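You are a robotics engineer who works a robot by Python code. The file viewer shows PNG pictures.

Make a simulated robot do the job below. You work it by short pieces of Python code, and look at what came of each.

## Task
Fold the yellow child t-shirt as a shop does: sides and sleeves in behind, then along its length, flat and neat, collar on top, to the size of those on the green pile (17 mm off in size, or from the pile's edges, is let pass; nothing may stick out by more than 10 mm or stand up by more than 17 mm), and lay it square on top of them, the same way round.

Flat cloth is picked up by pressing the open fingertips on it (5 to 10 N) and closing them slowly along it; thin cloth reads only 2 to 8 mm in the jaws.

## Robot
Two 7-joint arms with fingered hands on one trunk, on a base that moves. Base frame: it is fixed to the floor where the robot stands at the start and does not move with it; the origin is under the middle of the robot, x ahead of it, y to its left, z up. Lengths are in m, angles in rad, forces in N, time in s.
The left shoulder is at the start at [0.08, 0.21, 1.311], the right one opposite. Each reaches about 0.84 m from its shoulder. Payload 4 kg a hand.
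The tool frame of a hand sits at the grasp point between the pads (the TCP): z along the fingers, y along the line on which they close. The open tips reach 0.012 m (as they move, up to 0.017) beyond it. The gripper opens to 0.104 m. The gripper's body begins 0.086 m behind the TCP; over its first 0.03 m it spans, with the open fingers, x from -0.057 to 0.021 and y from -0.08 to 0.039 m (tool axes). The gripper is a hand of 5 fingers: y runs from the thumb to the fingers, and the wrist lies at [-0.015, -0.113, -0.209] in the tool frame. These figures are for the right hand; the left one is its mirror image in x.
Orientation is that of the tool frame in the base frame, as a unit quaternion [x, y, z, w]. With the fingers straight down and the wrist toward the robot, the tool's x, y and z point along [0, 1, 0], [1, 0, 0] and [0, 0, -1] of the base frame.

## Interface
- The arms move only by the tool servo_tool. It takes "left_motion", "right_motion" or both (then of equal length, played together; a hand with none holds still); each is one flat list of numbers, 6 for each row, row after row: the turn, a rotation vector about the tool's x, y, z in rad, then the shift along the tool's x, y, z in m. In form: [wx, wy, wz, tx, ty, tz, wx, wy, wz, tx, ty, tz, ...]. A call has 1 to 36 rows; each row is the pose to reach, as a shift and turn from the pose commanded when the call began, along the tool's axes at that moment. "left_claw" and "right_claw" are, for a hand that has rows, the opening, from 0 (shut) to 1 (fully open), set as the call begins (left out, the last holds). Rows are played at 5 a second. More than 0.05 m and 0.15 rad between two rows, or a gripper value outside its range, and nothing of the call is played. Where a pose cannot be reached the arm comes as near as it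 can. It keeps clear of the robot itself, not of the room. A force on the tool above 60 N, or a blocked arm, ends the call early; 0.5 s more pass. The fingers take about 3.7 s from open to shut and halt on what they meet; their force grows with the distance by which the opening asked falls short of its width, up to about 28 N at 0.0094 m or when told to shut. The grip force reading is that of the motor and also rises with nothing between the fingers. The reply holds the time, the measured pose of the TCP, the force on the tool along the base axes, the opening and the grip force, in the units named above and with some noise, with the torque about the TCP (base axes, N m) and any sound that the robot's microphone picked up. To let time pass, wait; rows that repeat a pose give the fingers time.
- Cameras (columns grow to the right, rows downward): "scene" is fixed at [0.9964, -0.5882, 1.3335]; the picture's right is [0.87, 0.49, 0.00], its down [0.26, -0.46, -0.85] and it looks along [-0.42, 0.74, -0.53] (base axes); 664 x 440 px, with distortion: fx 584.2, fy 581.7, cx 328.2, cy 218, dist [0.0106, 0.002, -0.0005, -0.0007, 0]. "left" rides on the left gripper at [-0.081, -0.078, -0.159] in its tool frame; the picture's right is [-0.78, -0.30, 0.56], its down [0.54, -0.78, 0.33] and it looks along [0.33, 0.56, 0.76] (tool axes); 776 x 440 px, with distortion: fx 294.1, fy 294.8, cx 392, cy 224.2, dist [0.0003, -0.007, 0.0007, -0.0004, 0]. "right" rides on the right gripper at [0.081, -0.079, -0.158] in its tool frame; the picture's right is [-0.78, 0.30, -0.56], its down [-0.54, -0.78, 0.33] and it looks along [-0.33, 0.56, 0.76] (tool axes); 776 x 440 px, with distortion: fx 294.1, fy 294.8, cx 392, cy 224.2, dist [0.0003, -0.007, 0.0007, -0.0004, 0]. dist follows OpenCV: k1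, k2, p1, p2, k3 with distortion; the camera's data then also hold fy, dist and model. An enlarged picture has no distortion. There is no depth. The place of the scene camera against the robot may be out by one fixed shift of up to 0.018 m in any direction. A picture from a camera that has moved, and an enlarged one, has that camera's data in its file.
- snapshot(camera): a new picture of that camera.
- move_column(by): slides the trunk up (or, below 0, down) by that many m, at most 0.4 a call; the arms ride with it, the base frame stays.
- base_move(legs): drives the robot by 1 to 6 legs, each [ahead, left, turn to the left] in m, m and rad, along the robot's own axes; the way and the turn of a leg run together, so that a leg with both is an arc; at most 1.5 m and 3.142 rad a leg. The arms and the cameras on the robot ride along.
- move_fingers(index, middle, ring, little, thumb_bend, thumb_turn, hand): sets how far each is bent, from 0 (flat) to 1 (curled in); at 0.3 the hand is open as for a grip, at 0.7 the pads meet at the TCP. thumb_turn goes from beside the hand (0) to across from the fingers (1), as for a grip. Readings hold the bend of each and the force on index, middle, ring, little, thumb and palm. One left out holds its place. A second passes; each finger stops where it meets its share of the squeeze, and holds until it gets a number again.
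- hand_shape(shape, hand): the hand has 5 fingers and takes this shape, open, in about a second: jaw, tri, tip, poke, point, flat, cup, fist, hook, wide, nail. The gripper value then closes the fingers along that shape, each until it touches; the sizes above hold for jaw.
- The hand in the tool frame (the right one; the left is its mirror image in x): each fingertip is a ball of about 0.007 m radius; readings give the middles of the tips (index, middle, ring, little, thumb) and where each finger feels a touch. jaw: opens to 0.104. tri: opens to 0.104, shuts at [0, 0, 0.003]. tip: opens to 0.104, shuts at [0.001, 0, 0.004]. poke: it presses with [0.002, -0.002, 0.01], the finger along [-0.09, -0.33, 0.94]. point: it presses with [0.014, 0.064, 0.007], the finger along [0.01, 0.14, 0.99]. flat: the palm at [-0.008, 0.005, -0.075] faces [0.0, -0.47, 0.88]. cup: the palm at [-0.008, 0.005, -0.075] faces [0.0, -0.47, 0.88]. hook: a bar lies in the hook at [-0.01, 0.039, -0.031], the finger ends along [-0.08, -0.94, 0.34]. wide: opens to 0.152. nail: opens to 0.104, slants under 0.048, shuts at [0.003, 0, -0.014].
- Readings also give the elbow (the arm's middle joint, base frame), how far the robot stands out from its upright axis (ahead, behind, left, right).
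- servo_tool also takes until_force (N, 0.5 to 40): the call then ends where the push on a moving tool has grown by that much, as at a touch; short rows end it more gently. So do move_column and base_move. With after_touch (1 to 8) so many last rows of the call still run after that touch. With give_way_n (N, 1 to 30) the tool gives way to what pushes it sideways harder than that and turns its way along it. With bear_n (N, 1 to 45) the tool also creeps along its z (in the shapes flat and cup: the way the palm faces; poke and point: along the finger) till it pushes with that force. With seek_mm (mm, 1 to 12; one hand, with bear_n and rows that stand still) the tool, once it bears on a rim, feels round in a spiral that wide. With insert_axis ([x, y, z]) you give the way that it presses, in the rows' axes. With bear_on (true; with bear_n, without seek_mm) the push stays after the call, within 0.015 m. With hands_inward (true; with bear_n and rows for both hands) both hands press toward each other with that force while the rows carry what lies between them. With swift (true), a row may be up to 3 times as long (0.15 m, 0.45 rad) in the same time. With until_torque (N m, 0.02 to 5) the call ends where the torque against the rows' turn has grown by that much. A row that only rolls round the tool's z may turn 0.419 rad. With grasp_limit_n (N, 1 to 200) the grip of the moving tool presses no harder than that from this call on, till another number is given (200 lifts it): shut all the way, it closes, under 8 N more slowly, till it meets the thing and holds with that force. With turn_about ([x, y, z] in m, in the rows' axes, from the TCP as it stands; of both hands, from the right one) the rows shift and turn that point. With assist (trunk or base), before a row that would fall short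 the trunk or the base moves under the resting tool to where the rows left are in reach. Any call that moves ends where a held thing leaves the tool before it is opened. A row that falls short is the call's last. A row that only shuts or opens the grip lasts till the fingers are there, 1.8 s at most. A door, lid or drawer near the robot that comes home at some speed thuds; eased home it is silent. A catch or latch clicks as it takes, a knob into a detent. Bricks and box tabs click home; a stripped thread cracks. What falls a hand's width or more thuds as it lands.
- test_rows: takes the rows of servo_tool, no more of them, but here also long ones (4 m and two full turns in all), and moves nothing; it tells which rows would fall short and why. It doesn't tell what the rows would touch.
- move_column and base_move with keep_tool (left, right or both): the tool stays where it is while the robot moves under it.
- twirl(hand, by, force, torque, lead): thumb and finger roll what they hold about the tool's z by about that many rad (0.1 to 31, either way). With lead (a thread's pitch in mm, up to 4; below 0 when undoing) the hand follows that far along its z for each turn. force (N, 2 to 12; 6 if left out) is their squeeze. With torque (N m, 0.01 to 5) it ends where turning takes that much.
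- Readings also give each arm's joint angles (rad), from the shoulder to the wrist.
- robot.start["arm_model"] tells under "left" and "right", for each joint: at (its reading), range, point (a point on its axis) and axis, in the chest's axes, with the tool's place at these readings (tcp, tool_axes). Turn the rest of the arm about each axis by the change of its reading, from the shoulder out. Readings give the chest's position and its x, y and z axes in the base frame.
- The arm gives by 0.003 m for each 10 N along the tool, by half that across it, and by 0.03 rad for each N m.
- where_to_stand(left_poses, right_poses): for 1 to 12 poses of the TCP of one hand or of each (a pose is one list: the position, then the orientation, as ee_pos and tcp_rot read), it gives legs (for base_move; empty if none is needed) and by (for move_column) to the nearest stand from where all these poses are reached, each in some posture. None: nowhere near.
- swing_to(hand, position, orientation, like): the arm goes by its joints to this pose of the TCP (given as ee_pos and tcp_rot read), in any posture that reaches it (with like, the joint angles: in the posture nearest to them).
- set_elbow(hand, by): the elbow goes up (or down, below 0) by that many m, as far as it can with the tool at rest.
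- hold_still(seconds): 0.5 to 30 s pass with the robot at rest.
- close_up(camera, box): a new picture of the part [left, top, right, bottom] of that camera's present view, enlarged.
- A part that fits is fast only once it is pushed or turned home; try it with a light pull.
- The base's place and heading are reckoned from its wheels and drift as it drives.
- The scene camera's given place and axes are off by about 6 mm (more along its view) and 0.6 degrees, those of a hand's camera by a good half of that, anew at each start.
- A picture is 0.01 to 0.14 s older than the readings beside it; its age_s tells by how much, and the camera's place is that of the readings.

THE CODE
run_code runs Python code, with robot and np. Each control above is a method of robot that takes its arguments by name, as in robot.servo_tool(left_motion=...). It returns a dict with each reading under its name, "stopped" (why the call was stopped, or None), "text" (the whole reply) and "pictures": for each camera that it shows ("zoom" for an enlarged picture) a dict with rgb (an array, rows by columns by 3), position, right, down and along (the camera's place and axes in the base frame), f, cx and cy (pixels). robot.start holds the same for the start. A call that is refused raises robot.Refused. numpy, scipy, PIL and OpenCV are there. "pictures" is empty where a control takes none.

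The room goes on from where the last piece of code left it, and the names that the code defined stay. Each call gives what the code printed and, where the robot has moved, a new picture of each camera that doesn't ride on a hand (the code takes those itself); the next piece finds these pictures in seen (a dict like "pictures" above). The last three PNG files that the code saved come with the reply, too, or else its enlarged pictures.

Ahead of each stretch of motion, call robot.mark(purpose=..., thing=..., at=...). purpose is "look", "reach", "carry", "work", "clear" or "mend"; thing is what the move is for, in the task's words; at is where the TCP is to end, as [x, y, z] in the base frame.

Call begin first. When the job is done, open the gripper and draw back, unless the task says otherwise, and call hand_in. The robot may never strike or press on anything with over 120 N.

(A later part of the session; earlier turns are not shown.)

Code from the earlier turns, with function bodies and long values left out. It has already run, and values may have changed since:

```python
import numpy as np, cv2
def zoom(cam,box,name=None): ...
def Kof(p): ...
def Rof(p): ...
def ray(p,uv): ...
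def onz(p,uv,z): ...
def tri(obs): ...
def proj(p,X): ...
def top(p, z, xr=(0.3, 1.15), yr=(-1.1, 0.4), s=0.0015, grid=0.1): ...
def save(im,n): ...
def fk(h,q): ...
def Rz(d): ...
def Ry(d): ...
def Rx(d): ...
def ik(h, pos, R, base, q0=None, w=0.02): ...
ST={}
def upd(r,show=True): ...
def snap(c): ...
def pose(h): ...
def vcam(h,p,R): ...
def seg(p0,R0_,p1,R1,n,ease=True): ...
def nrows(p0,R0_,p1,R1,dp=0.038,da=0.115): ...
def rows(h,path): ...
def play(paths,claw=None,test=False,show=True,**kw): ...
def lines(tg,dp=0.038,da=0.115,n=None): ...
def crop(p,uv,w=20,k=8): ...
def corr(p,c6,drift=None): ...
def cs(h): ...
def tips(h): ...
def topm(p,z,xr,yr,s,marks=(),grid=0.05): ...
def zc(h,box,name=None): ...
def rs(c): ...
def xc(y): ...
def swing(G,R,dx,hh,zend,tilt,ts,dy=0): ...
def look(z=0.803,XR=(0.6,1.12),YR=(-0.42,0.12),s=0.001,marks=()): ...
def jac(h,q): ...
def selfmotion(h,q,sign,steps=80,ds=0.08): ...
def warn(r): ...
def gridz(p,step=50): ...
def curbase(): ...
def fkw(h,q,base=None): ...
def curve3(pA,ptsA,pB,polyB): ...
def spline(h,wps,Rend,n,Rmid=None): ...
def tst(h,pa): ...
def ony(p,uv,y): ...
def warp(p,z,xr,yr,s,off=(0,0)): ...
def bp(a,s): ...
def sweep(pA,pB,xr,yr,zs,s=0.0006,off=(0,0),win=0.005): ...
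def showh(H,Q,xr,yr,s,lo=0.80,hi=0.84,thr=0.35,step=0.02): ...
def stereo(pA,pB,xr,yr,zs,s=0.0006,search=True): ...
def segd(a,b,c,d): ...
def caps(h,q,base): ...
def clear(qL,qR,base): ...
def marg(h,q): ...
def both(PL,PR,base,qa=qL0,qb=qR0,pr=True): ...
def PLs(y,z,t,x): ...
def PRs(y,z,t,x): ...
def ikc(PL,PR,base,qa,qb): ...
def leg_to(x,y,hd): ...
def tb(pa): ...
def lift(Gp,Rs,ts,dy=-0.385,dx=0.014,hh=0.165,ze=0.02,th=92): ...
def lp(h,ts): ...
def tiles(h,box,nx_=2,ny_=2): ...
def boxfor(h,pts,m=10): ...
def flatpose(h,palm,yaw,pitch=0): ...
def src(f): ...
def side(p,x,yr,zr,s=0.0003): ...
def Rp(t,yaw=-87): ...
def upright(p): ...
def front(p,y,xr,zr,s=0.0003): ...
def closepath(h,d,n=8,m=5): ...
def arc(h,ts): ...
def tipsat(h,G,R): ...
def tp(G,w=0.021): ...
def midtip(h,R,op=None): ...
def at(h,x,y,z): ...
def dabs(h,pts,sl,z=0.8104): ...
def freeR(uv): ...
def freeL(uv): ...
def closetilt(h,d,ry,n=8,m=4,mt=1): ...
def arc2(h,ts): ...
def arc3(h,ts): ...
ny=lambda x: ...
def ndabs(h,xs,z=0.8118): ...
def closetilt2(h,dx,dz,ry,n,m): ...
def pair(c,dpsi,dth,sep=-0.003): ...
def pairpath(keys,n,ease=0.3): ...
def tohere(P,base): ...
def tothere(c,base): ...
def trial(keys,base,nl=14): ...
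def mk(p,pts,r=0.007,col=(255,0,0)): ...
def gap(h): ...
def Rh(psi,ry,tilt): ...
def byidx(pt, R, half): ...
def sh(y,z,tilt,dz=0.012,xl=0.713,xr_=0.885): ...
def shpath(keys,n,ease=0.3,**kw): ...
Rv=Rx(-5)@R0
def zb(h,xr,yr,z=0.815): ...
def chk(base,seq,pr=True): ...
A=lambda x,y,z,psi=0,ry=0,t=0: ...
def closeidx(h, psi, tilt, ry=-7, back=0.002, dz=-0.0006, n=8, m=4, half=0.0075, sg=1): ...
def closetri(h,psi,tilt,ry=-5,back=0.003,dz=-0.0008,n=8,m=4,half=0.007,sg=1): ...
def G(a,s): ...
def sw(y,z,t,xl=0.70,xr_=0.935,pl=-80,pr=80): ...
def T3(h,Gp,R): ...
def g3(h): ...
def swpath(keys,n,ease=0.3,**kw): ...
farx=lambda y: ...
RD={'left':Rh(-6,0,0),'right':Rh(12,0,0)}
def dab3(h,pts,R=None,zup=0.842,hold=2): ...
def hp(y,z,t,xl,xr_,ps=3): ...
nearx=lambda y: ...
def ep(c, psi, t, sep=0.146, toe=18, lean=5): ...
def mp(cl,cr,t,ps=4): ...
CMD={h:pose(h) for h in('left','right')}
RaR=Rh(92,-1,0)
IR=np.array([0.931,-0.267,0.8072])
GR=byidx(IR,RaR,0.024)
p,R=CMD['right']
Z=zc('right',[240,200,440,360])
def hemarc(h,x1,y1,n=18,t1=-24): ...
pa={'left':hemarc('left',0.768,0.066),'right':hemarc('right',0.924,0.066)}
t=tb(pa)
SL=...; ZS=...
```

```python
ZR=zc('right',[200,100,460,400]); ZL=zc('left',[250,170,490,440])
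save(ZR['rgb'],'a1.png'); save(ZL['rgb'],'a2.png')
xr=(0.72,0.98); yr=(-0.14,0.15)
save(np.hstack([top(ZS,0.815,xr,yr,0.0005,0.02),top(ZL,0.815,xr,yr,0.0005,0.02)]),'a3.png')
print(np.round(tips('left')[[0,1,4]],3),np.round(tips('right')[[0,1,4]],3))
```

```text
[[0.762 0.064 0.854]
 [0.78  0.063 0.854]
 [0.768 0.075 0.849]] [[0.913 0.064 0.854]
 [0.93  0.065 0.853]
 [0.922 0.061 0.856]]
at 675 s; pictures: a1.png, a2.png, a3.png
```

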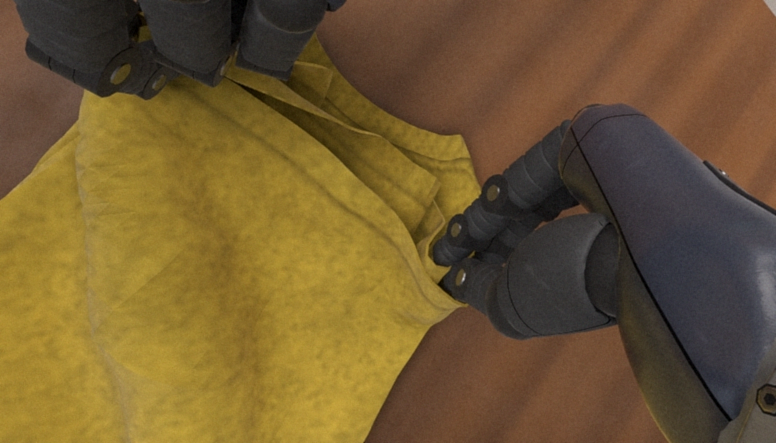

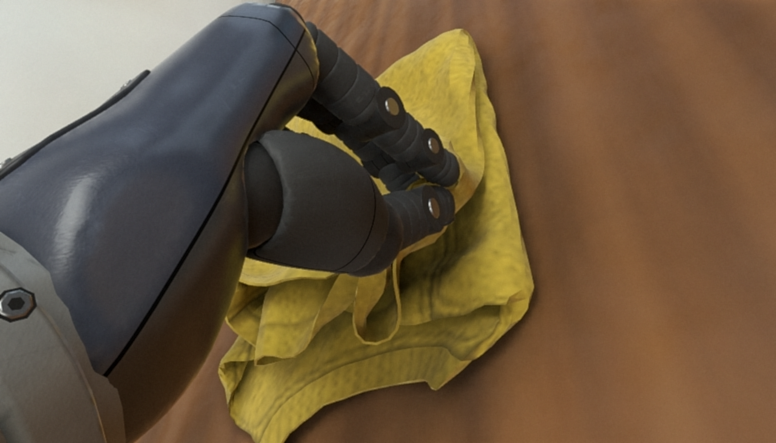

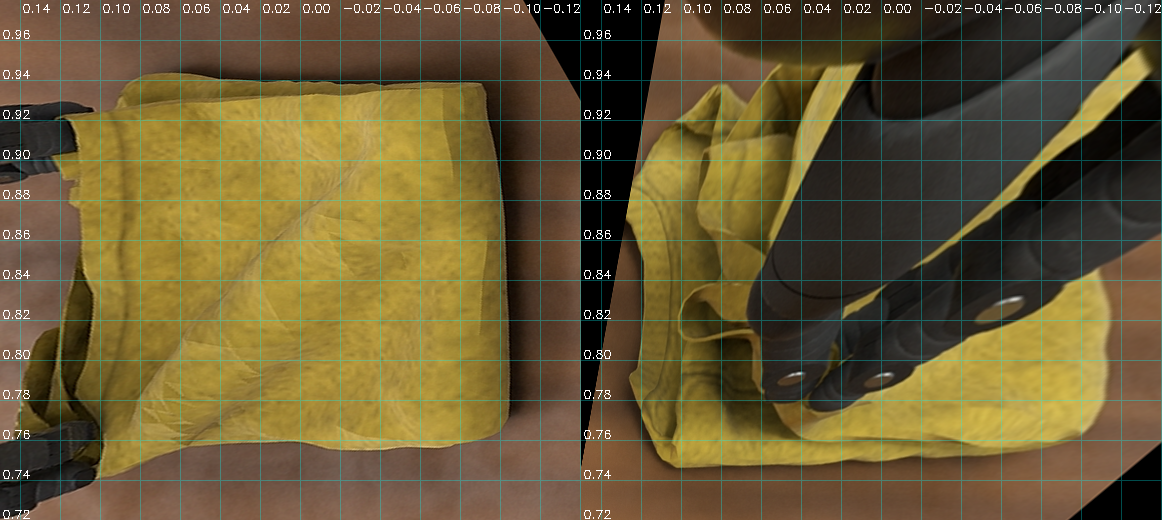

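```python
pl,Rl=CMD['left']; pr,Rr=CMD['right']
pa={'left':spline('left',[[0.767,0.078,0.843],[0.765,0.083,0.829]],Rx(-8)@Rl,4),'right':spline('right',[[0.923,0.076,0.843],[0.924,0.080,0.829]],Rx(-8)@Rr,4)}
out={}
for h in ('left','right'):
    p,R=pa[h][-1]
    out[h]=[(p+np.array([0,0.002,0.002]),R),(p+np.array([0,0.006,0.004]),R),(p+np.array([0,0.018,0.006]),R),(p+np.array([0,0.034,0.014]),Rx(3)@R),(p+np.array([0,0.042,0.036]),Rx(10)@R)]
t=tb({h:pa[h]+out[h] for h in pa}); print(t)
if t.startswith('every'):
    r=play(pa,show=False)
    robot.mark(purpose='clear',thing='yellow t-shirt hem',at=[float(v) for v in out['right'][-1][0]])
    r=play(out,claw={'left':0.17,'right':0.17}); warn(r)
    ZS=zc('scene',[340,230,570,420]); ZL=zc('left',[300,150,540,420]); ZR=zc('right',[100,100,460,440])
    save(ZS['rgb'],'a1.png'); save(ZL['rgb'],'a2.png'); save(ZR['rgb'],'a3.png')
```

```text
every row is in reach
left fingertips at the last pose, as now bent (base frame): [[0.756, 0.121, 0.861], [0.774, 0.121, 0.862], [0.788, 0.155, 0.922], [0.8, 0.158, 0.928], [0.763, 0.132, 0.858]]
right fingertips at the last pose, as now bent (base frame): [[0.914, 0.12, 0.863], [0.932, 0.12, 0.862], [0.949, 0.143, 0.927], [0.961, 0.146, 0.931], [0.923, 0.116, 0.865]]
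t 678.5 stopped: None
  left [0.7641, 0.1244, 0.8646] F [-2.5, -1.0, -0.6] open 0.0191 grip 0.0 elbow [0.472, 0.294, 0.98] ff [0.0, 0.0, 0.0, 0.0, 0.0, 0.0]
  right [0.9236, 0.1213, 0.8651] F [0.7, 0.7, -0.8] open 0.0175 grip 0.1 elbow [0.822, -0.172, 1.169] ff [0.1, 0.0, 0.1, 0.1, 0.0, 0.0]
   left off target [-0.0009 -0.0006 -0.0004] 0.01
   right off target [-0.0004 -0.0007  0.0001] 0.001
[]
at 678 s; pictures: scene, a1.png, a2.png, a3.png
```

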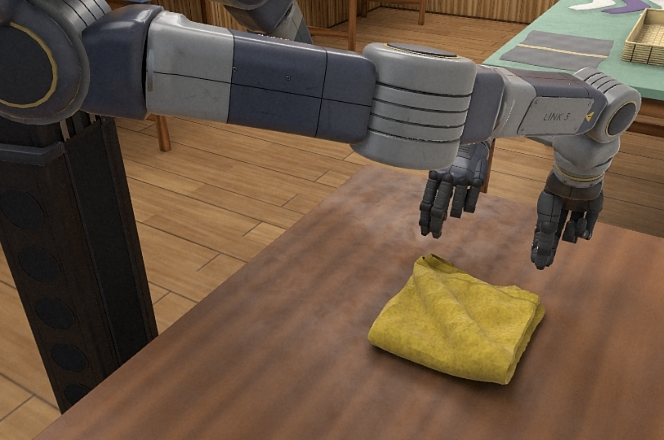

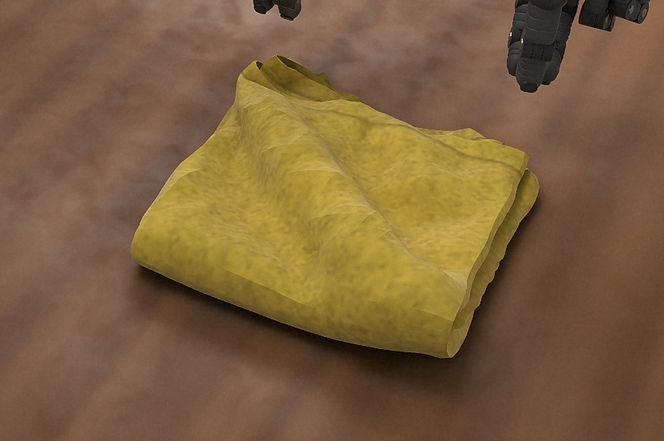

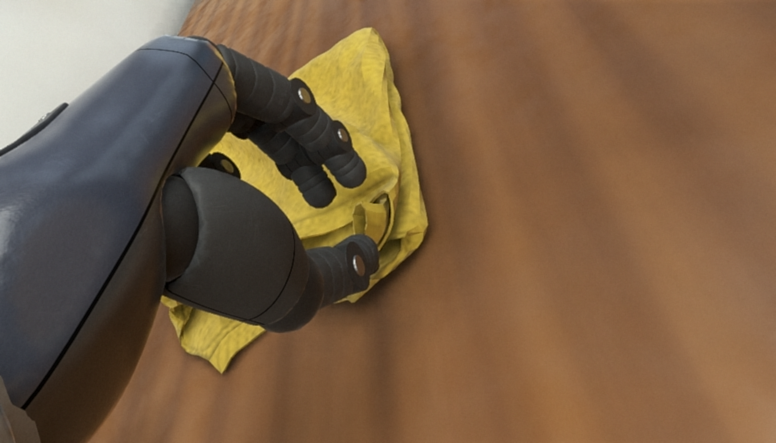

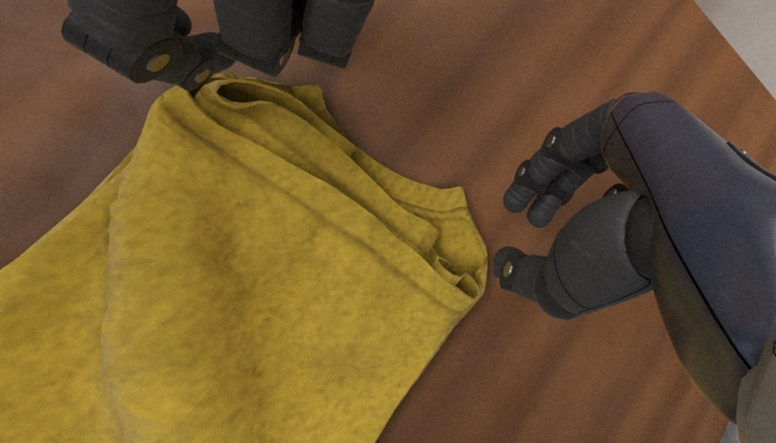

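```python
pa={'left':spline('left',[[0.755,0.16,0.92],[0.75,0.19,0.985]],Rv,12),'right':spline('right',[[0.95,0.09,0.92],[1.0,-0.12,0.97]],Rh(40,0,0),12)}
qa=np.array(ST['left_joint angles']); qb=np.array(ST['right_joint angles'])
c=np.round(chk(curbase(),list(zip(pa['left'],pa['right']))),3); print(c[:,2].min()); t=tb(pa); print(t)
robot.mark(purpose='reach',thing='yellow t-shirt length fold',at=[0.92,-0.08,0.84])
if c[:,2].min()>0.012 and t.startswith('every'):
    r=play(pa,claw={'left':0.0,'right':0.0},grasp_limit_n=6,show=False); warn(r)
    xr=(0.73,0.96); yr=(-0.12,0.14)
    ZA=zb('left',xr,yr,0.82)
    r=play(lines({'left':(np.array([0.695,0.15,0.985]),Rv)},n=3),show=False)
    ZB=zb('left',xr,yr,0.82)
    H,Q,C=stereo(ZA,ZB,xr,yr,np.arange(0.798,0.87,0.001),s=0.0004)
    save(np.hstack([showh(H,Q,xr,yr,0.0004,hi=0.86,step=0.02),top(ZA,0.825,xr,yr,0.0004,0.02)]),'a1.png')
    save(ZB['rgb'],'a2.png'); ZS=zc('scene',[340,230,570,420]); save(ZS['rgb'],'a3.png')
```

```text
0.079
every row is in reach
left fingertips at the last pose, as now bent (base frame): [[0.766, 0.181, 0.982], [0.766, 0.199, 0.98], [0.742, 0.22, 1.037], [0.741, 0.232, 1.043], [0.733, 0.19, 0.982]]
right fingertips at the last pose, as now bent (base frame): [[1.008, -0.104, 0.966], [1.018, -0.116, 0.966], [1.011, -0.144, 1.024], [1.018, -0.154, 1.032], [0.987, -0.131, 0.966]]
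[]
offset 0.0 [0.149 0.172 0.214 0.316 0.532 0.583 0.382 0.267 0.234 0.209 0.188] dv 0.21112700971465367
at 683 s; pictures: scene, a1.png, a2.png, a3.png
```

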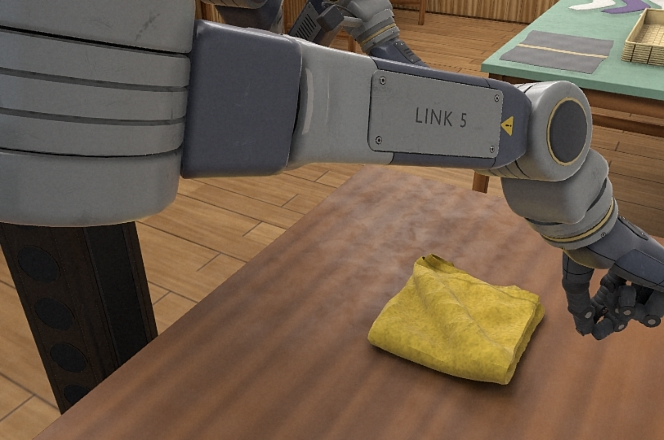

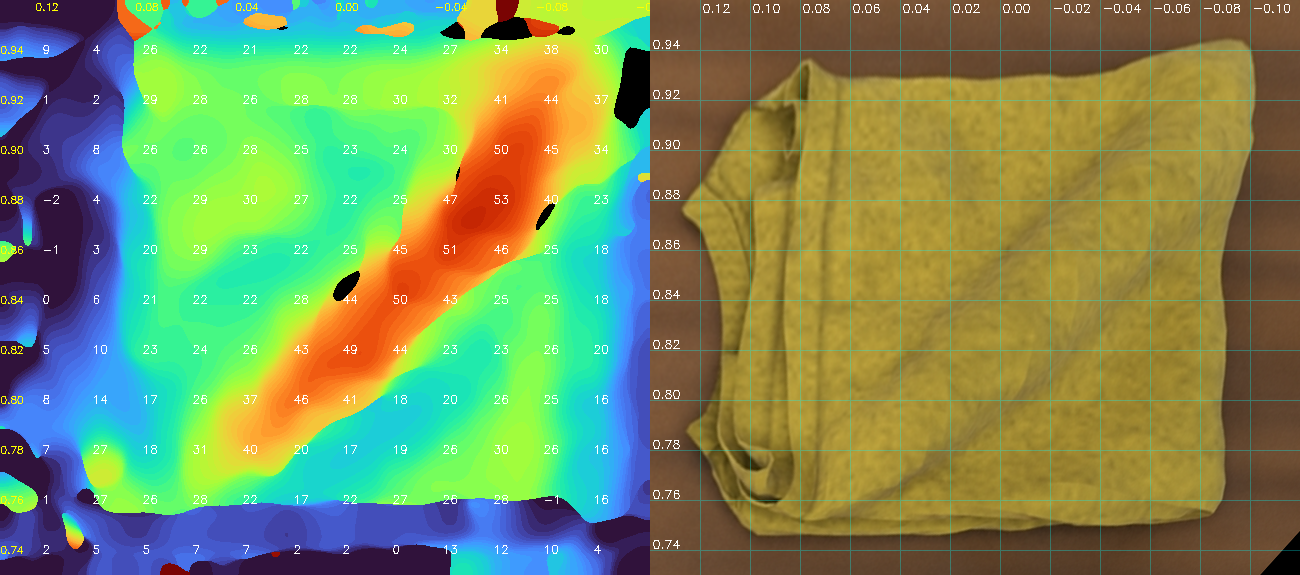

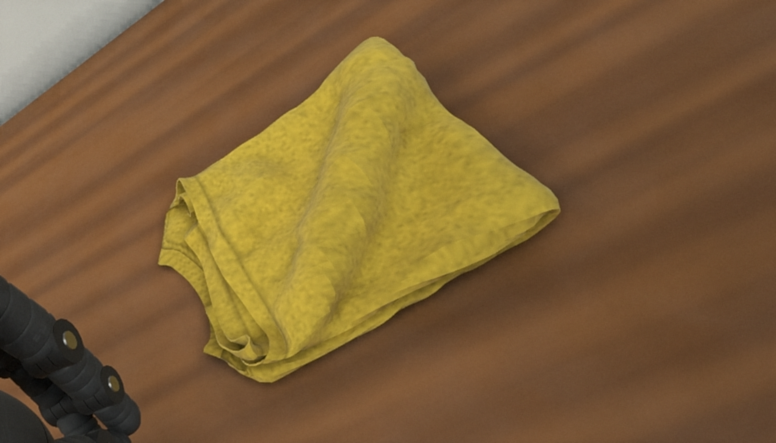

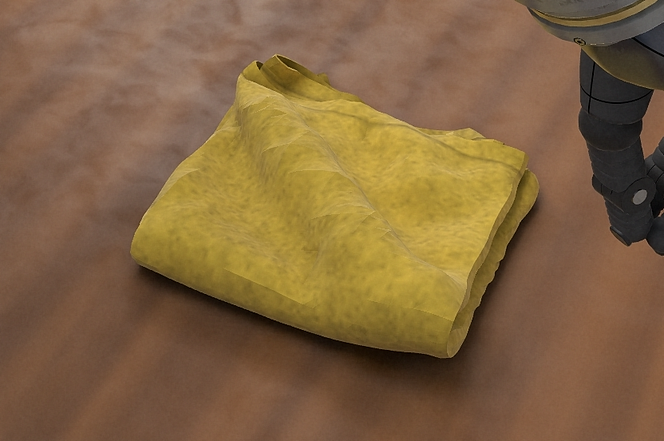

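```python
def tp(x,y,z,R): return (np.array([x,y,z])-R@np.array([0,-0.002,0.004]),R)
Rs_=Rh(80,0,0)
st=[tp(0.905,0.028,0.842,Rs_),tp(0.905,0.030,0.826,Rs_),tp(0.905,0.033,0.8165,Rs_),tp(0.906,0.041,0.8155,Rs_),tp(0.907,0.049,0.8155,Rs_),tp(0.908,0.056,0.8155,Rs_),tp(0.908,0.056,0.8155,Rs_)]
pa={'right':spline('right',[[0.94,-0.03,0.905],st[0][0]],Rs_,8)[:-1]+st}
c=np.round(chk(curbase(),[(CMD['left'],q) for q in pa['right']]),3); print(c[:,2].min()); t=tb(pa); print(t)
robot.mark(purpose='work',thing='yellow t-shirt top ply',at=[float(v) for v in st[-1][0]])
if c[:,2].min()>0.012 and t.startswith('every'):
    r=play(pa); warn(r)
    ZB2=zb('left',xr,yr,0.82); save(ZB2['rgb'],'a2.png'); save(np.hstack([top(ZB,0.825,xr,yr,0.0004,0.02),top(ZB2,0.825,xr,yr,0.0004,0.02)]),'a1.png')
    ZS=zc('scene',[340,230,570,420]); save(ZS['rgb'],'a3.png')
```

```text
0.155
every row is in reach
right fingertips at the last pose, as now bent (base frame): [[0.901, 0.063, 0.815], [0.917, 0.06, 0.815], [0.932, 0.048, 0.88], [0.942, 0.045, 0.885], [0.907, 0.052, 0.816]]
t 686.2 stopped: None
  left [0.6951, 0.1498, 0.9851] F [-2.2, -0.8, 1.7] open 0.0 grip 3.1 elbow [0.405, 0.284, 0.971] ff [0.0, 0.0, 0.0, 0.0, 0.0, 0.0]
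  right [0.9084, 0.058, 0.8204] F [-0.4, -2.2, 3.5] open 0.0 grip 5.4 elbow [0.845, -0.329, 1.145] ff [0.0, 0.0, 0.1, 0.1, 0.1, 0.0]
   right off target [0.0001 0.     0.0009] 0.005
[]
at 687 s; pictures: scene, a2.png, a1.png, a3.png
```

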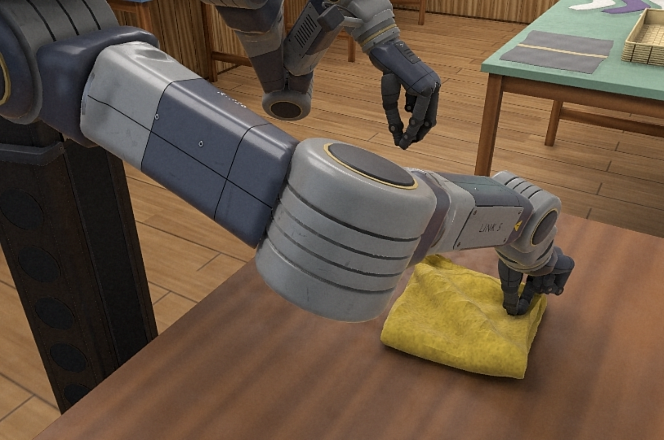

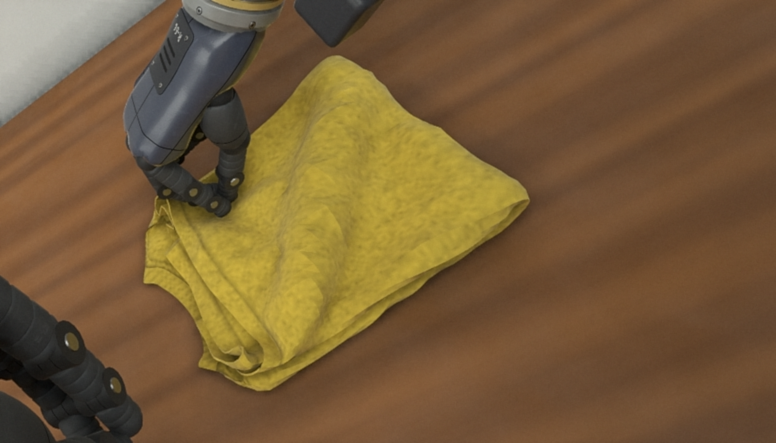

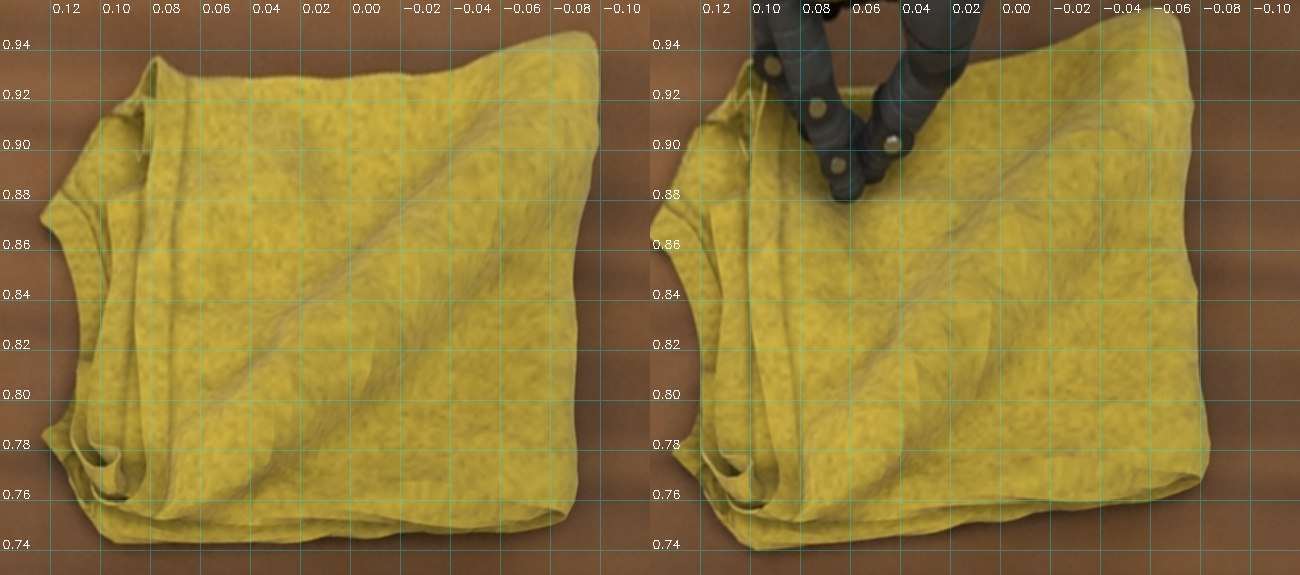

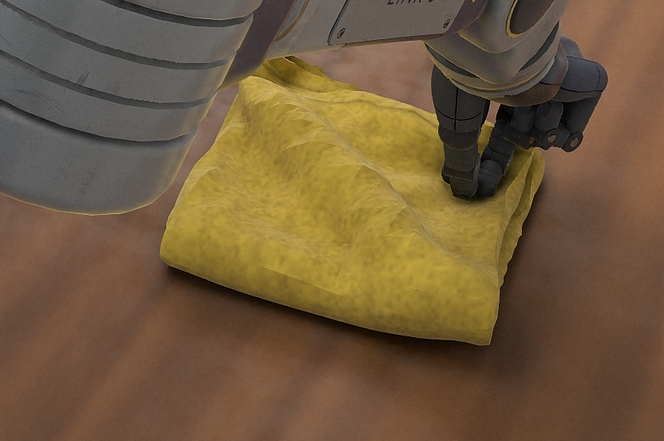

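```python
Z=zb('left',(0.86,0.95),(0.06,0.14),0.82); save(Z['rgb'],'a1.png')
Z2=zc('right',[230,170,450,380]); save(Z2['rgb'],'a2.png')
Z3=zc('scene',[480,265,560,345]); save(Z3['rgb'],'a3.png')
```

```text
at 687 s; pictures: a1.png, a2.png, a3.png
```

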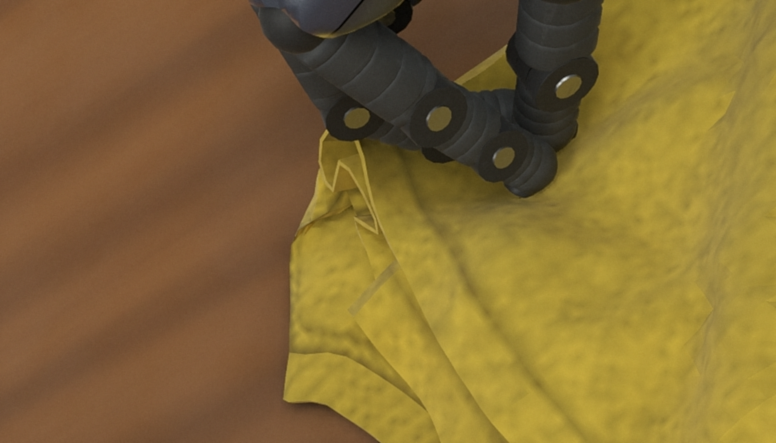

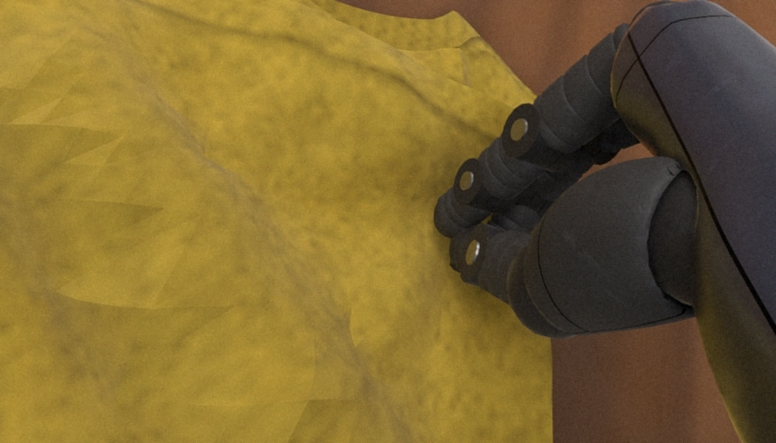

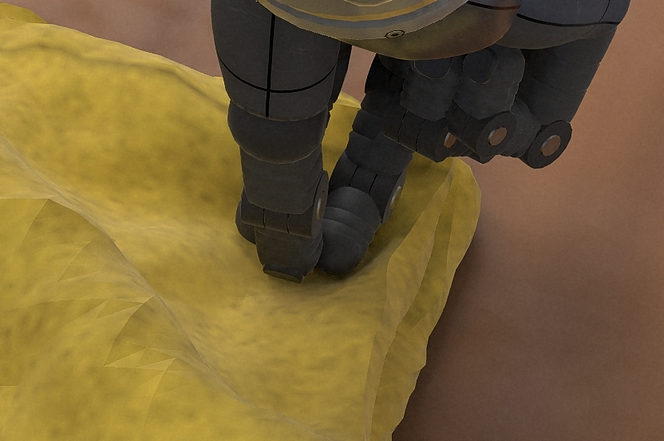

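```python
Rg=Rh(92,-3,0)
Tt=np.array([0.908,0.073,0.8215]); Gp=byidx(Tt,Rg,-0.022)
p,R=CMD['right']
pa={'right':[(p+np.array([0,0,0.014]),R)]+seg(p+np.array([0,0,0.014]),R,Gp+np.array([0,0,0.028]),Rg,3)+[(Gp+np.array([0,0,0.02]),Rg),(Gp+np.array([0,0,0.008]),Rg),(Gp,Rg)]}
robot.mark(purpose='mend',thing='yellow t-shirt far hem corner',at=[float(v) for v in Gp])
r=play(pa,claw={'right':0.28}); print(np.round(tips('right')[[0,1,4]],4))
save(zb('left',(0.86,0.95),(0.06,0.14),0.82)['rgb'],'a1.png'); save(zc('right',[230,170,450,380])['rgb'],'a2.png')
```

```text
t 688.3 stopped: None
  left [0.6952, 0.1502, 0.9851] F [-2.1, -0.6, 1.7] open 0.0 grip 2.9 elbow [0.403, 0.282, 0.972] ff [0.0, 0.0, 0.0, 0.0, 0.0, 0.1]
  right [0.9075, 0.0953, 0.8258] F [0.1, 1.4, 2.6] open 0.0273 grip 0.0 elbow [0.838, -0.304, 1.117] ff [0.0, 0.0, 0.1, 0.0, 0.0, 0.0]
   right off target [ 0.0003  0.0006 -0.0008] 0.004
[[0.8977 0.1168 0.8229]
 [0.9158 0.1167 0.8226]
 [0.9085 0.0729 0.8211]]
at 688 s; pictures: scene, a1.png, a2.png
```

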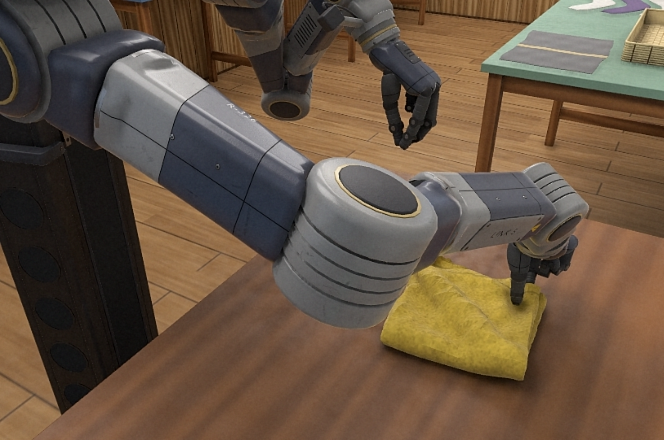

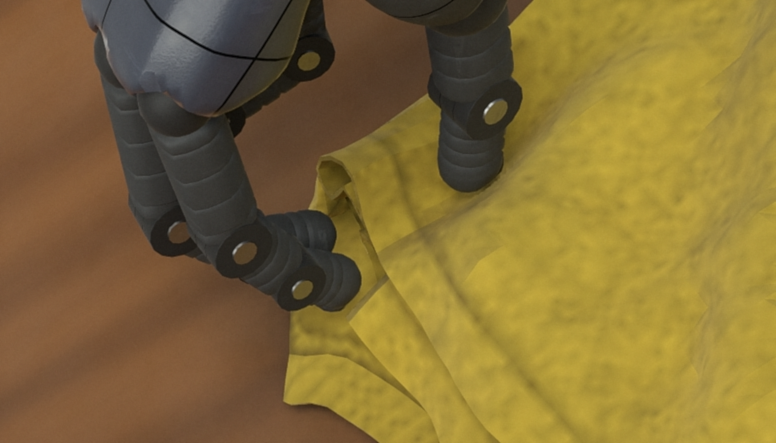

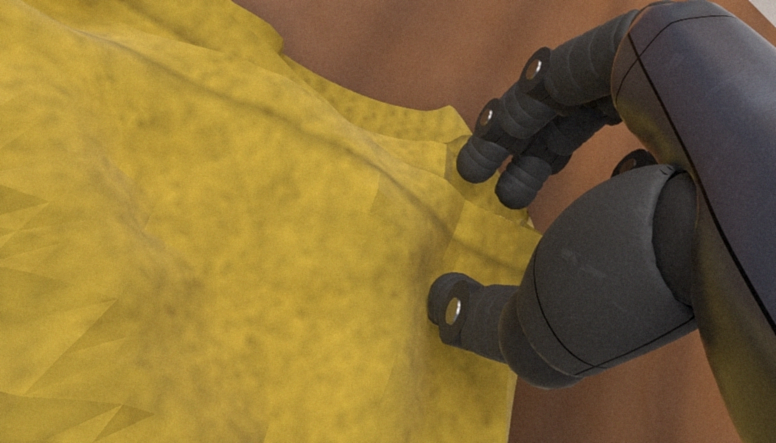

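```python
r=play({'right':closetri('right',92,0,ry=2,back=0.003,dz=-0.001,sg=-1,n=7)},claw={'right':0.0},grasp_limit_n=10,show=False)
print(g3('right'))
p,R=CMD['right']
r=play({'right':[(p+np.array([0,0.001,0.01]),R),(p+np.array([0.001,0.003,0.024]),R)]}); print(g3('right'))
save(zb('left',(0.84,0.96),(0.03,0.14),0.83)['rgb'],'a1.png'); save(zc('scene',[440,245,570,400])['rgb'],'a2.png')
```

```text
[0.0148 0.0153 0.0119]
t 691.0 stopped: None
  left [0.6952, 0.1502, 0.9851] F [-2.3, -0.7, 1.5] open 0.0 grip 3.1 elbow [0.405, 0.284, 0.971] ff [0.0, 0.0, 0.0, 0.0, 0.0, 0.1]
  right [0.9085, 0.0856, 0.8485] F [1.2, 0.9, -1.5] open 0.0 grip 9.5 elbow [0.847, -0.3, 1.146] ff [0.0, 0.0, 0.0, 0.0, 0.1, 0.1]
   right off target [ 0.     -0.0003 -0.0003] 0.0
[0.0148 0.0153 0.0119]
at 691 s; pictures: scene, a1.png, a2.png
```

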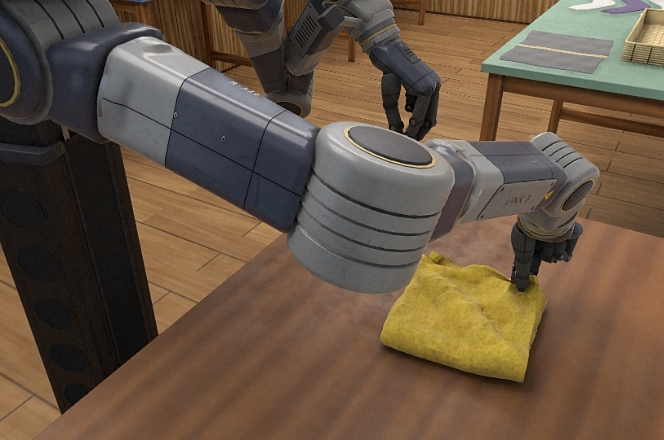

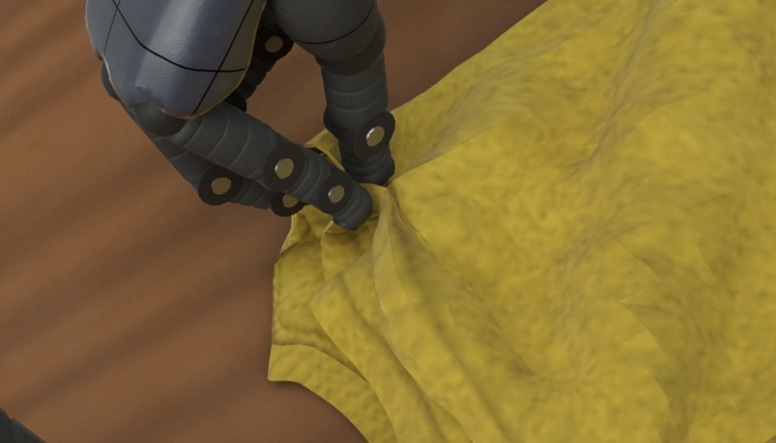

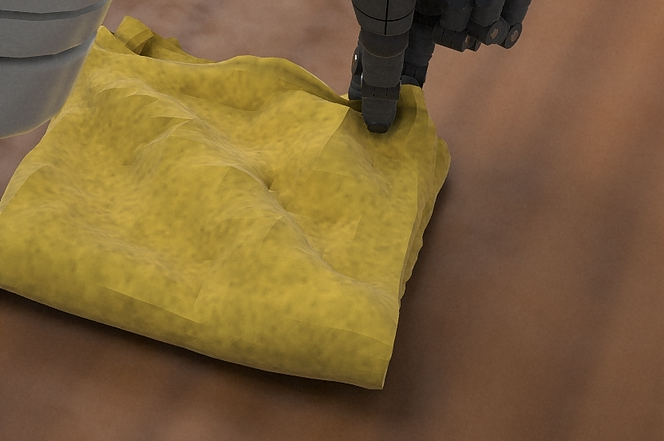

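```python
p,R=CMD['right']
robot.mark(purpose='work',thing='yellow t-shirt far hem corner',at=[0.915,0.106,0.832])
r=play({'right':spline('right',[[0.912,0.098,0.846],[0.916,0.108,0.836]],Rx(-14)@R,4)},show=False)
xr=(0.73,0.97); yr=(-0.11,0.16)
ZB2=zb('left',xr,yr,0.82); save(ZB2['rgb'],'a2.png'); save(top(ZB2,0.822,xr,yr,0.0004,0.02),'a1.png')
ZS=zc('scene',[360,230,570,400]); save(ZS['rgb'],'a3.png')
```

```text
at 692 s; pictures: scene, a2.png, a1.png, a3.png
```

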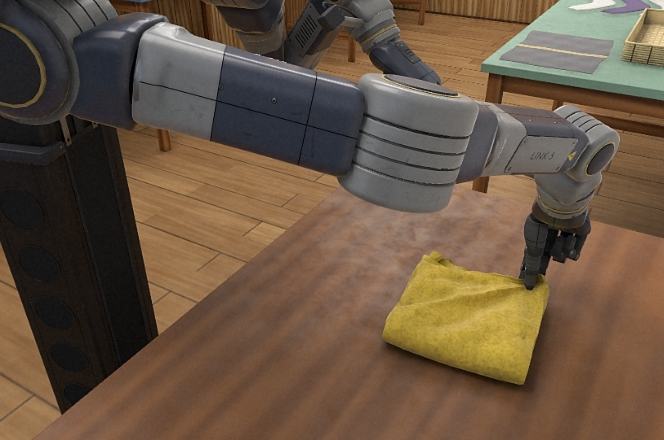

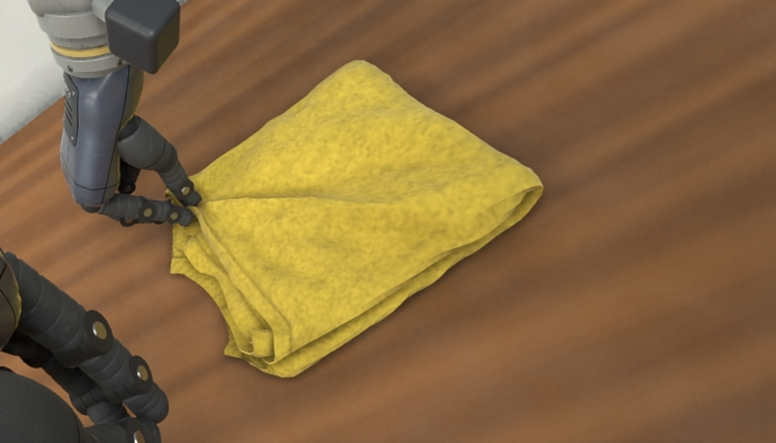

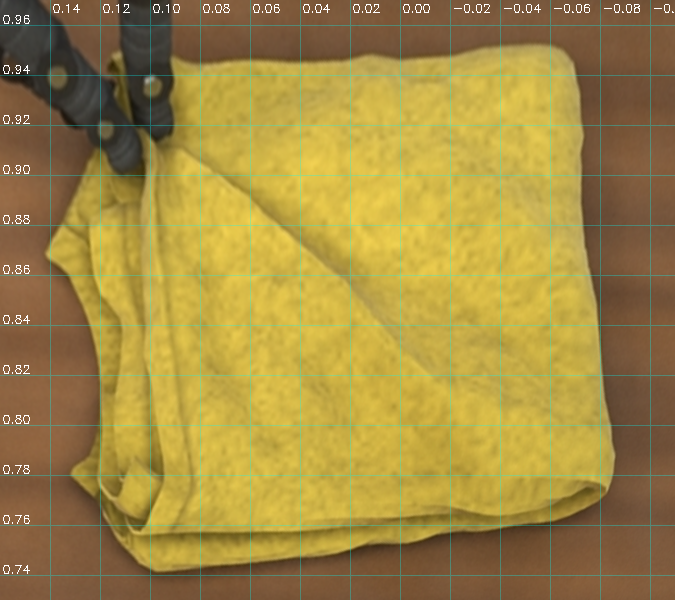

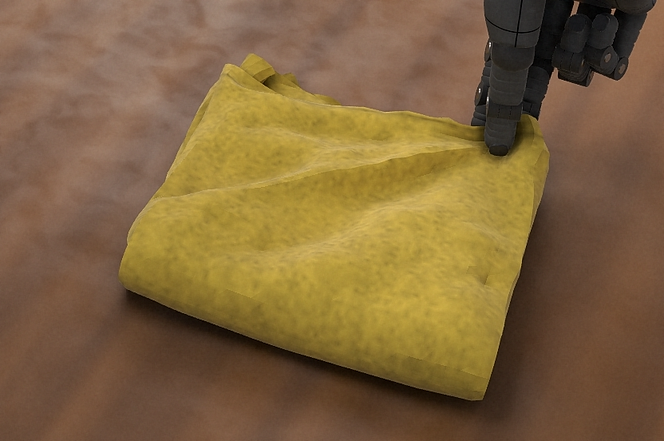

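```python
p,R=CMD['right']
r=play({'right':[(p+np.array([-0.002,-0.002,-0.004]),R),(p+np.array([-0.004,-0.003,-0.007]),R)]},show=False)
p,R=CMD['right']
robot.mark(purpose='clear',thing='yellow t-shirt far hem corner',at=[0.93,0.10,0.90])
out=[(p+np.array([0,0.002,0.002]),R),(p+np.array([0,0.006,0.004]),R),(p+np.array([0,0.016,0.006]),R),(p+np.array([0,0.028,0.016]),Rx(3)@R),(p+np.array([0.002,0.03,0.04]),Rx(9)@R)]
sv=CMD['right']; CMD['right']=out[-1]
out+=spline('right',[[0.95,0.06,0.915],[0.975,-0.09,0.93]],Rh(75,0,0),7); CMD['right']=sv
t=tb({'right':out}); print(t)
if t.startswith('every'):
    r=play({'right':out},claw={'right':0.17},show=False)
    ZA=zb('left',xr,yr,0.82)
    r=play(lines({'left':(np.array([0.70,0.085,0.975]),Rv)},n=3),show=False)
    ZB=zb('left',xr,yr,0.82)
    H,Q,C=stereo(ZA,ZB,xr,yr,np.arange(0.798,0.87,0.001),s=0.0004)
    save(np.hstack([showh(H,Q,xr,yr,0.0004,hi=0.86,step=0.02),top(ZA,0.822,xr,yr,0.0004,0.02)]),'a1.png')
    ZS=zc('scene',[360,230,570,400]); save(ZS['rgb'],'a3.png')
```

```text
every row is in reach
right fingertips at the last pose, as now bent (base frame): [[0.966, -0.086, 0.926], [0.984, -0.089, 0.924], [0.998, -0.101, 0.996], [1.009, -0.105, 1.0], [0.973, -0.1, 0.926]]
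offset 0.0 [0.104 0.118 0.144 0.216 0.453 0.686 0.511 0.277 0.174 0.131 0.111] dv 0.202242342129324
at 698 s; pictures: scene, a1.png, a3.png
```

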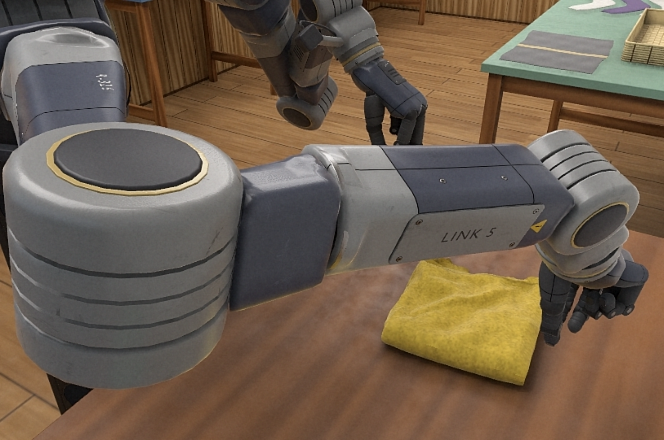

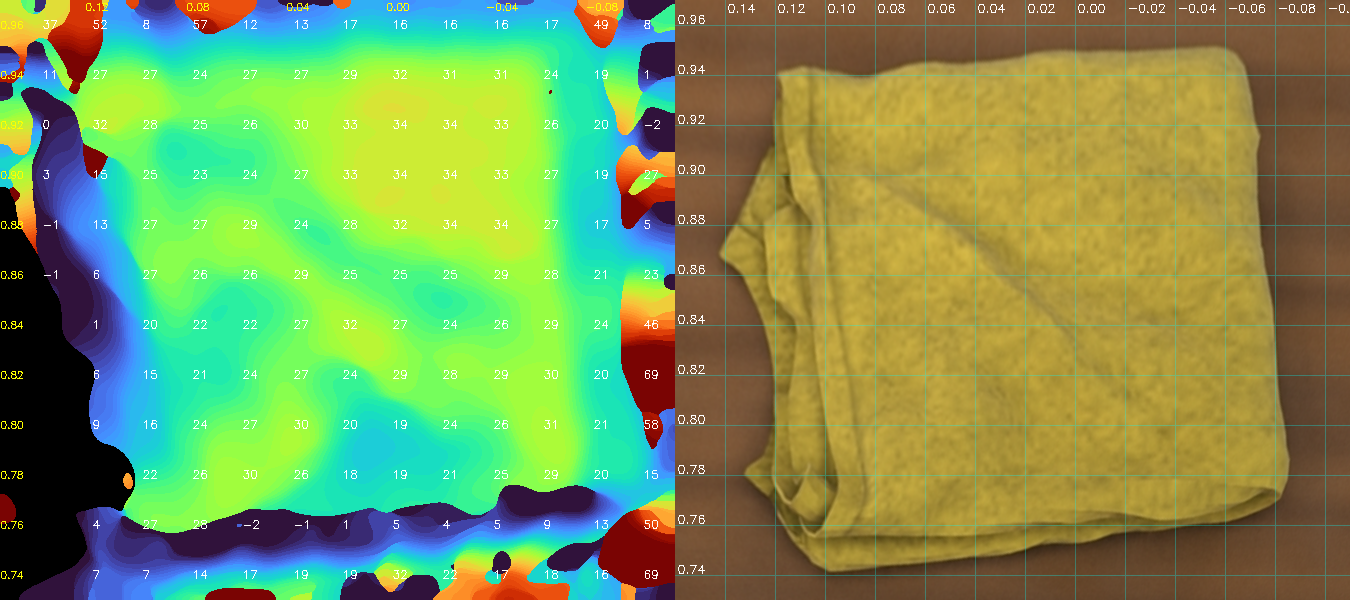

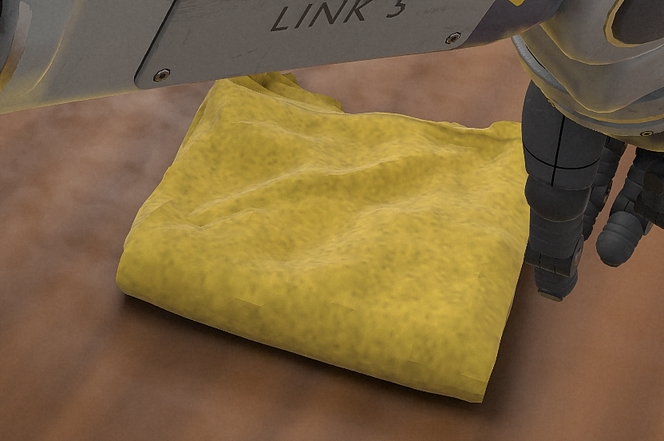

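```python
nosey=lambda x: np.interp(x,[0.77,0.79,0.82,0.85,0.88,0.91,0.94],[-0.083,-0.085,-0.081,-0.078,-0.074,-0.073,-0.069])
Rn=Rh(94,0,0); Rl_=Rh(5,0,0)
NP=[(x,nosey(x)+0.010,0.8098,0,0) for x in (0.783,0.819,0.855,0.891,0.927)]
LP=[(0.772,0.06,0.8105,-0.002,0),(0.770,0.022,0.8102,-0.002,0),(0.772,-0.014,0.8102,-0.002,0),(0.774,-0.046,0.8102,-0.002,0)]
b=dab3('right',NP,R=Rn,zup=0.848,hold=2); a=dab3('left',LP,R=Rl_,zup=0.848,hold=2)
bb=spline('right',[[0.87,-0.085,0.895],b[0][0]],Rn,7)[:-1]+b
aa=spline('left',[[0.74,0.085,0.915],a[0][0]],Rl_,12)[:-1]+a
pa={'left':aa,'right':bb}; print(len(aa),len(bb))
qa=np.array(ST['left_joint angles']); qb=np.array(ST['right_joint angles'])
c=np.round(chk(curbase(),list(zip(pa['left'],pa['right']))),3); print(c[:,2]); t=tb(pa); print(t)
```

```text
31 31
[0.24  0.216 0.192 0.166 0.141 0.122 0.106 0.103 0.096 0.088 0.08  0.078
 0.078 0.078 0.078 0.078 0.062 0.062 0.061 0.061 0.061 0.069 0.068 0.067
 0.067 0.067 0.094 0.094 0.092 0.092 0.092]
every row is in reach
left fingertips at the last pose, as now bent (base frame): [[0.78, -0.054, 0.834], [0.778, -0.037, 0.834], [0.767, -0.022, 0.898], [0.765, -0.011, 0.904], [0.771, -0.046, 0.835]]
right fingertips at the last pose, as now bent (base frame): [[0.918, -0.043, 0.833], [0.935, -0.042, 0.834], [0.952, -0.064, 0.893], [0.963, -0.064, 0.899], [0.928, -0.075, 0.834]]
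at 698 s; pictures: scene
```

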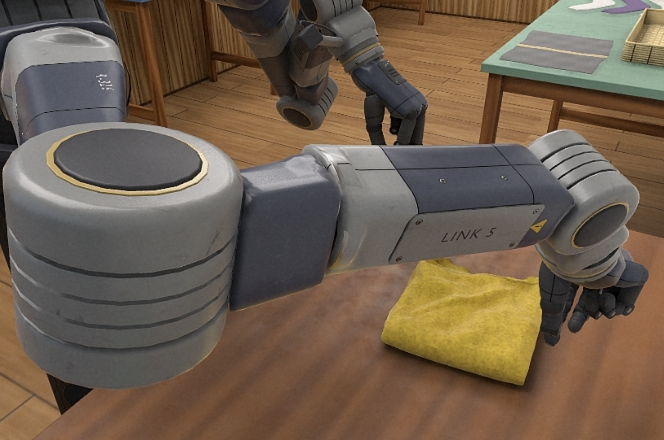

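```python
def dab3(h,pts,R=None,zup=0.85,hold=2,ex=0.036):
    R=RD[h] if R is None else R; o=R@np.array([0,-0.002,0.004]); out=[]
    for i,(x,y,z,sx,sy) in enumerate(pts):
        f=lambda a,zz:(np.array([x+sx*a,y+sy*a,zz])-o,R)
        out+=[f(1,max(zup,z+0.03)),f(0.8,z+0.012)]+[f(0,z)]*hold+[f(0,z+ex)]
    return out
b=dab3('right',NP,R=Rn); a=dab3('left',LP,R=Rl_)
pa={'left':spline('left',[[0.74,0.085,0.915],a[0][0]],Rl_,12)[:-1]+a,'right':spline('right',[[0.87,-0.085,0.895],b[0][0]],Rn,7)[:-1]+b}
robot.mark(purpose='work',thing='yellow t-shirt length fold',at=[float(v) for v in b[-1][0]])
r=play(pa,claw={'left':0.0,'right':0.0},grasp_limit_n=6); warn(r)
# left rises to its view, right presses the far hump
FP=[(0.925,-0.028,0.8102,0.002,0),(0.922,0.01,0.8102,0.002,0),(0.888,-0.005,0.8105,0,0),(0.882,-0.04,0.8102,0,0)]
b=dab3('right',FP,R=Rn)
la=spline('left',[[0.755,0.02,0.91],[0.72,0.15,0.98]],Rv,12); la+=[la[-1]]*(len(b)-12)
pa={'left':la,'right':b}
c=np.round(chk(curbase(),list(zip(pa['left'],pa['right']))),3); print(c[:,2].min()); t=tb(pa); print(t)
if c[:,2].min()>0.012 and t.startswith('every'):
    r=play(pa,show=False); warn(r)
    ZA=zb('left',xr,yr,0.82); save(ZA['rgb'],'a2.png'); save(top(ZA,0.818,xr,yr,0.0004,0.02),'a1.png')
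    ZS=zc('scene',[360,230,570,400]); save(ZS['rgb'],'a3.png')
```

```text
t 704.6 stopped: None
  left [0.776, -0.0465, 0.8505] F [-1.0, -0.4, -0.6] open 0.0 grip 5.6 elbow [0.4999, 0.175, 0.924] ff [0.0, 0.1, 0.0, 0.0, 0.0, 0.0]
  right [0.9268, -0.0594, 0.8493] F [0.2, 1.1, -2.5] open 0.0 grip 5.9 elbow [0.815, -0.429, 1.142] ff [0.0, 0.0, 0.0, 0.0, 0.0, 0.1]
   left off target [ 0.     -0.0007  0.0003] 0.006
   right off target [-0.0001 -0.0007 -0.0005] 0.009
[]
0.078
every row is in reach
left fingertips at the last pose, as now bent (base frame): [[0.723, 0.141, 0.977], [0.721, 0.159, 0.975], [0.714, 0.18, 1.04], [0.712, 0.192, 1.045], [0.714, 0.15, 0.977]]
right fingertips at the last pose, as now bent (base frame): [[0.872, -0.035, 0.846], [0.891, -0.034, 0.847], [0.907, -0.041, 0.912], [0.919, -0.042, 0.918], [0.882, -0.042, 0.847]]
[]
at 711 s; pictures: scene, a2.png, a1.png, a3.png
```

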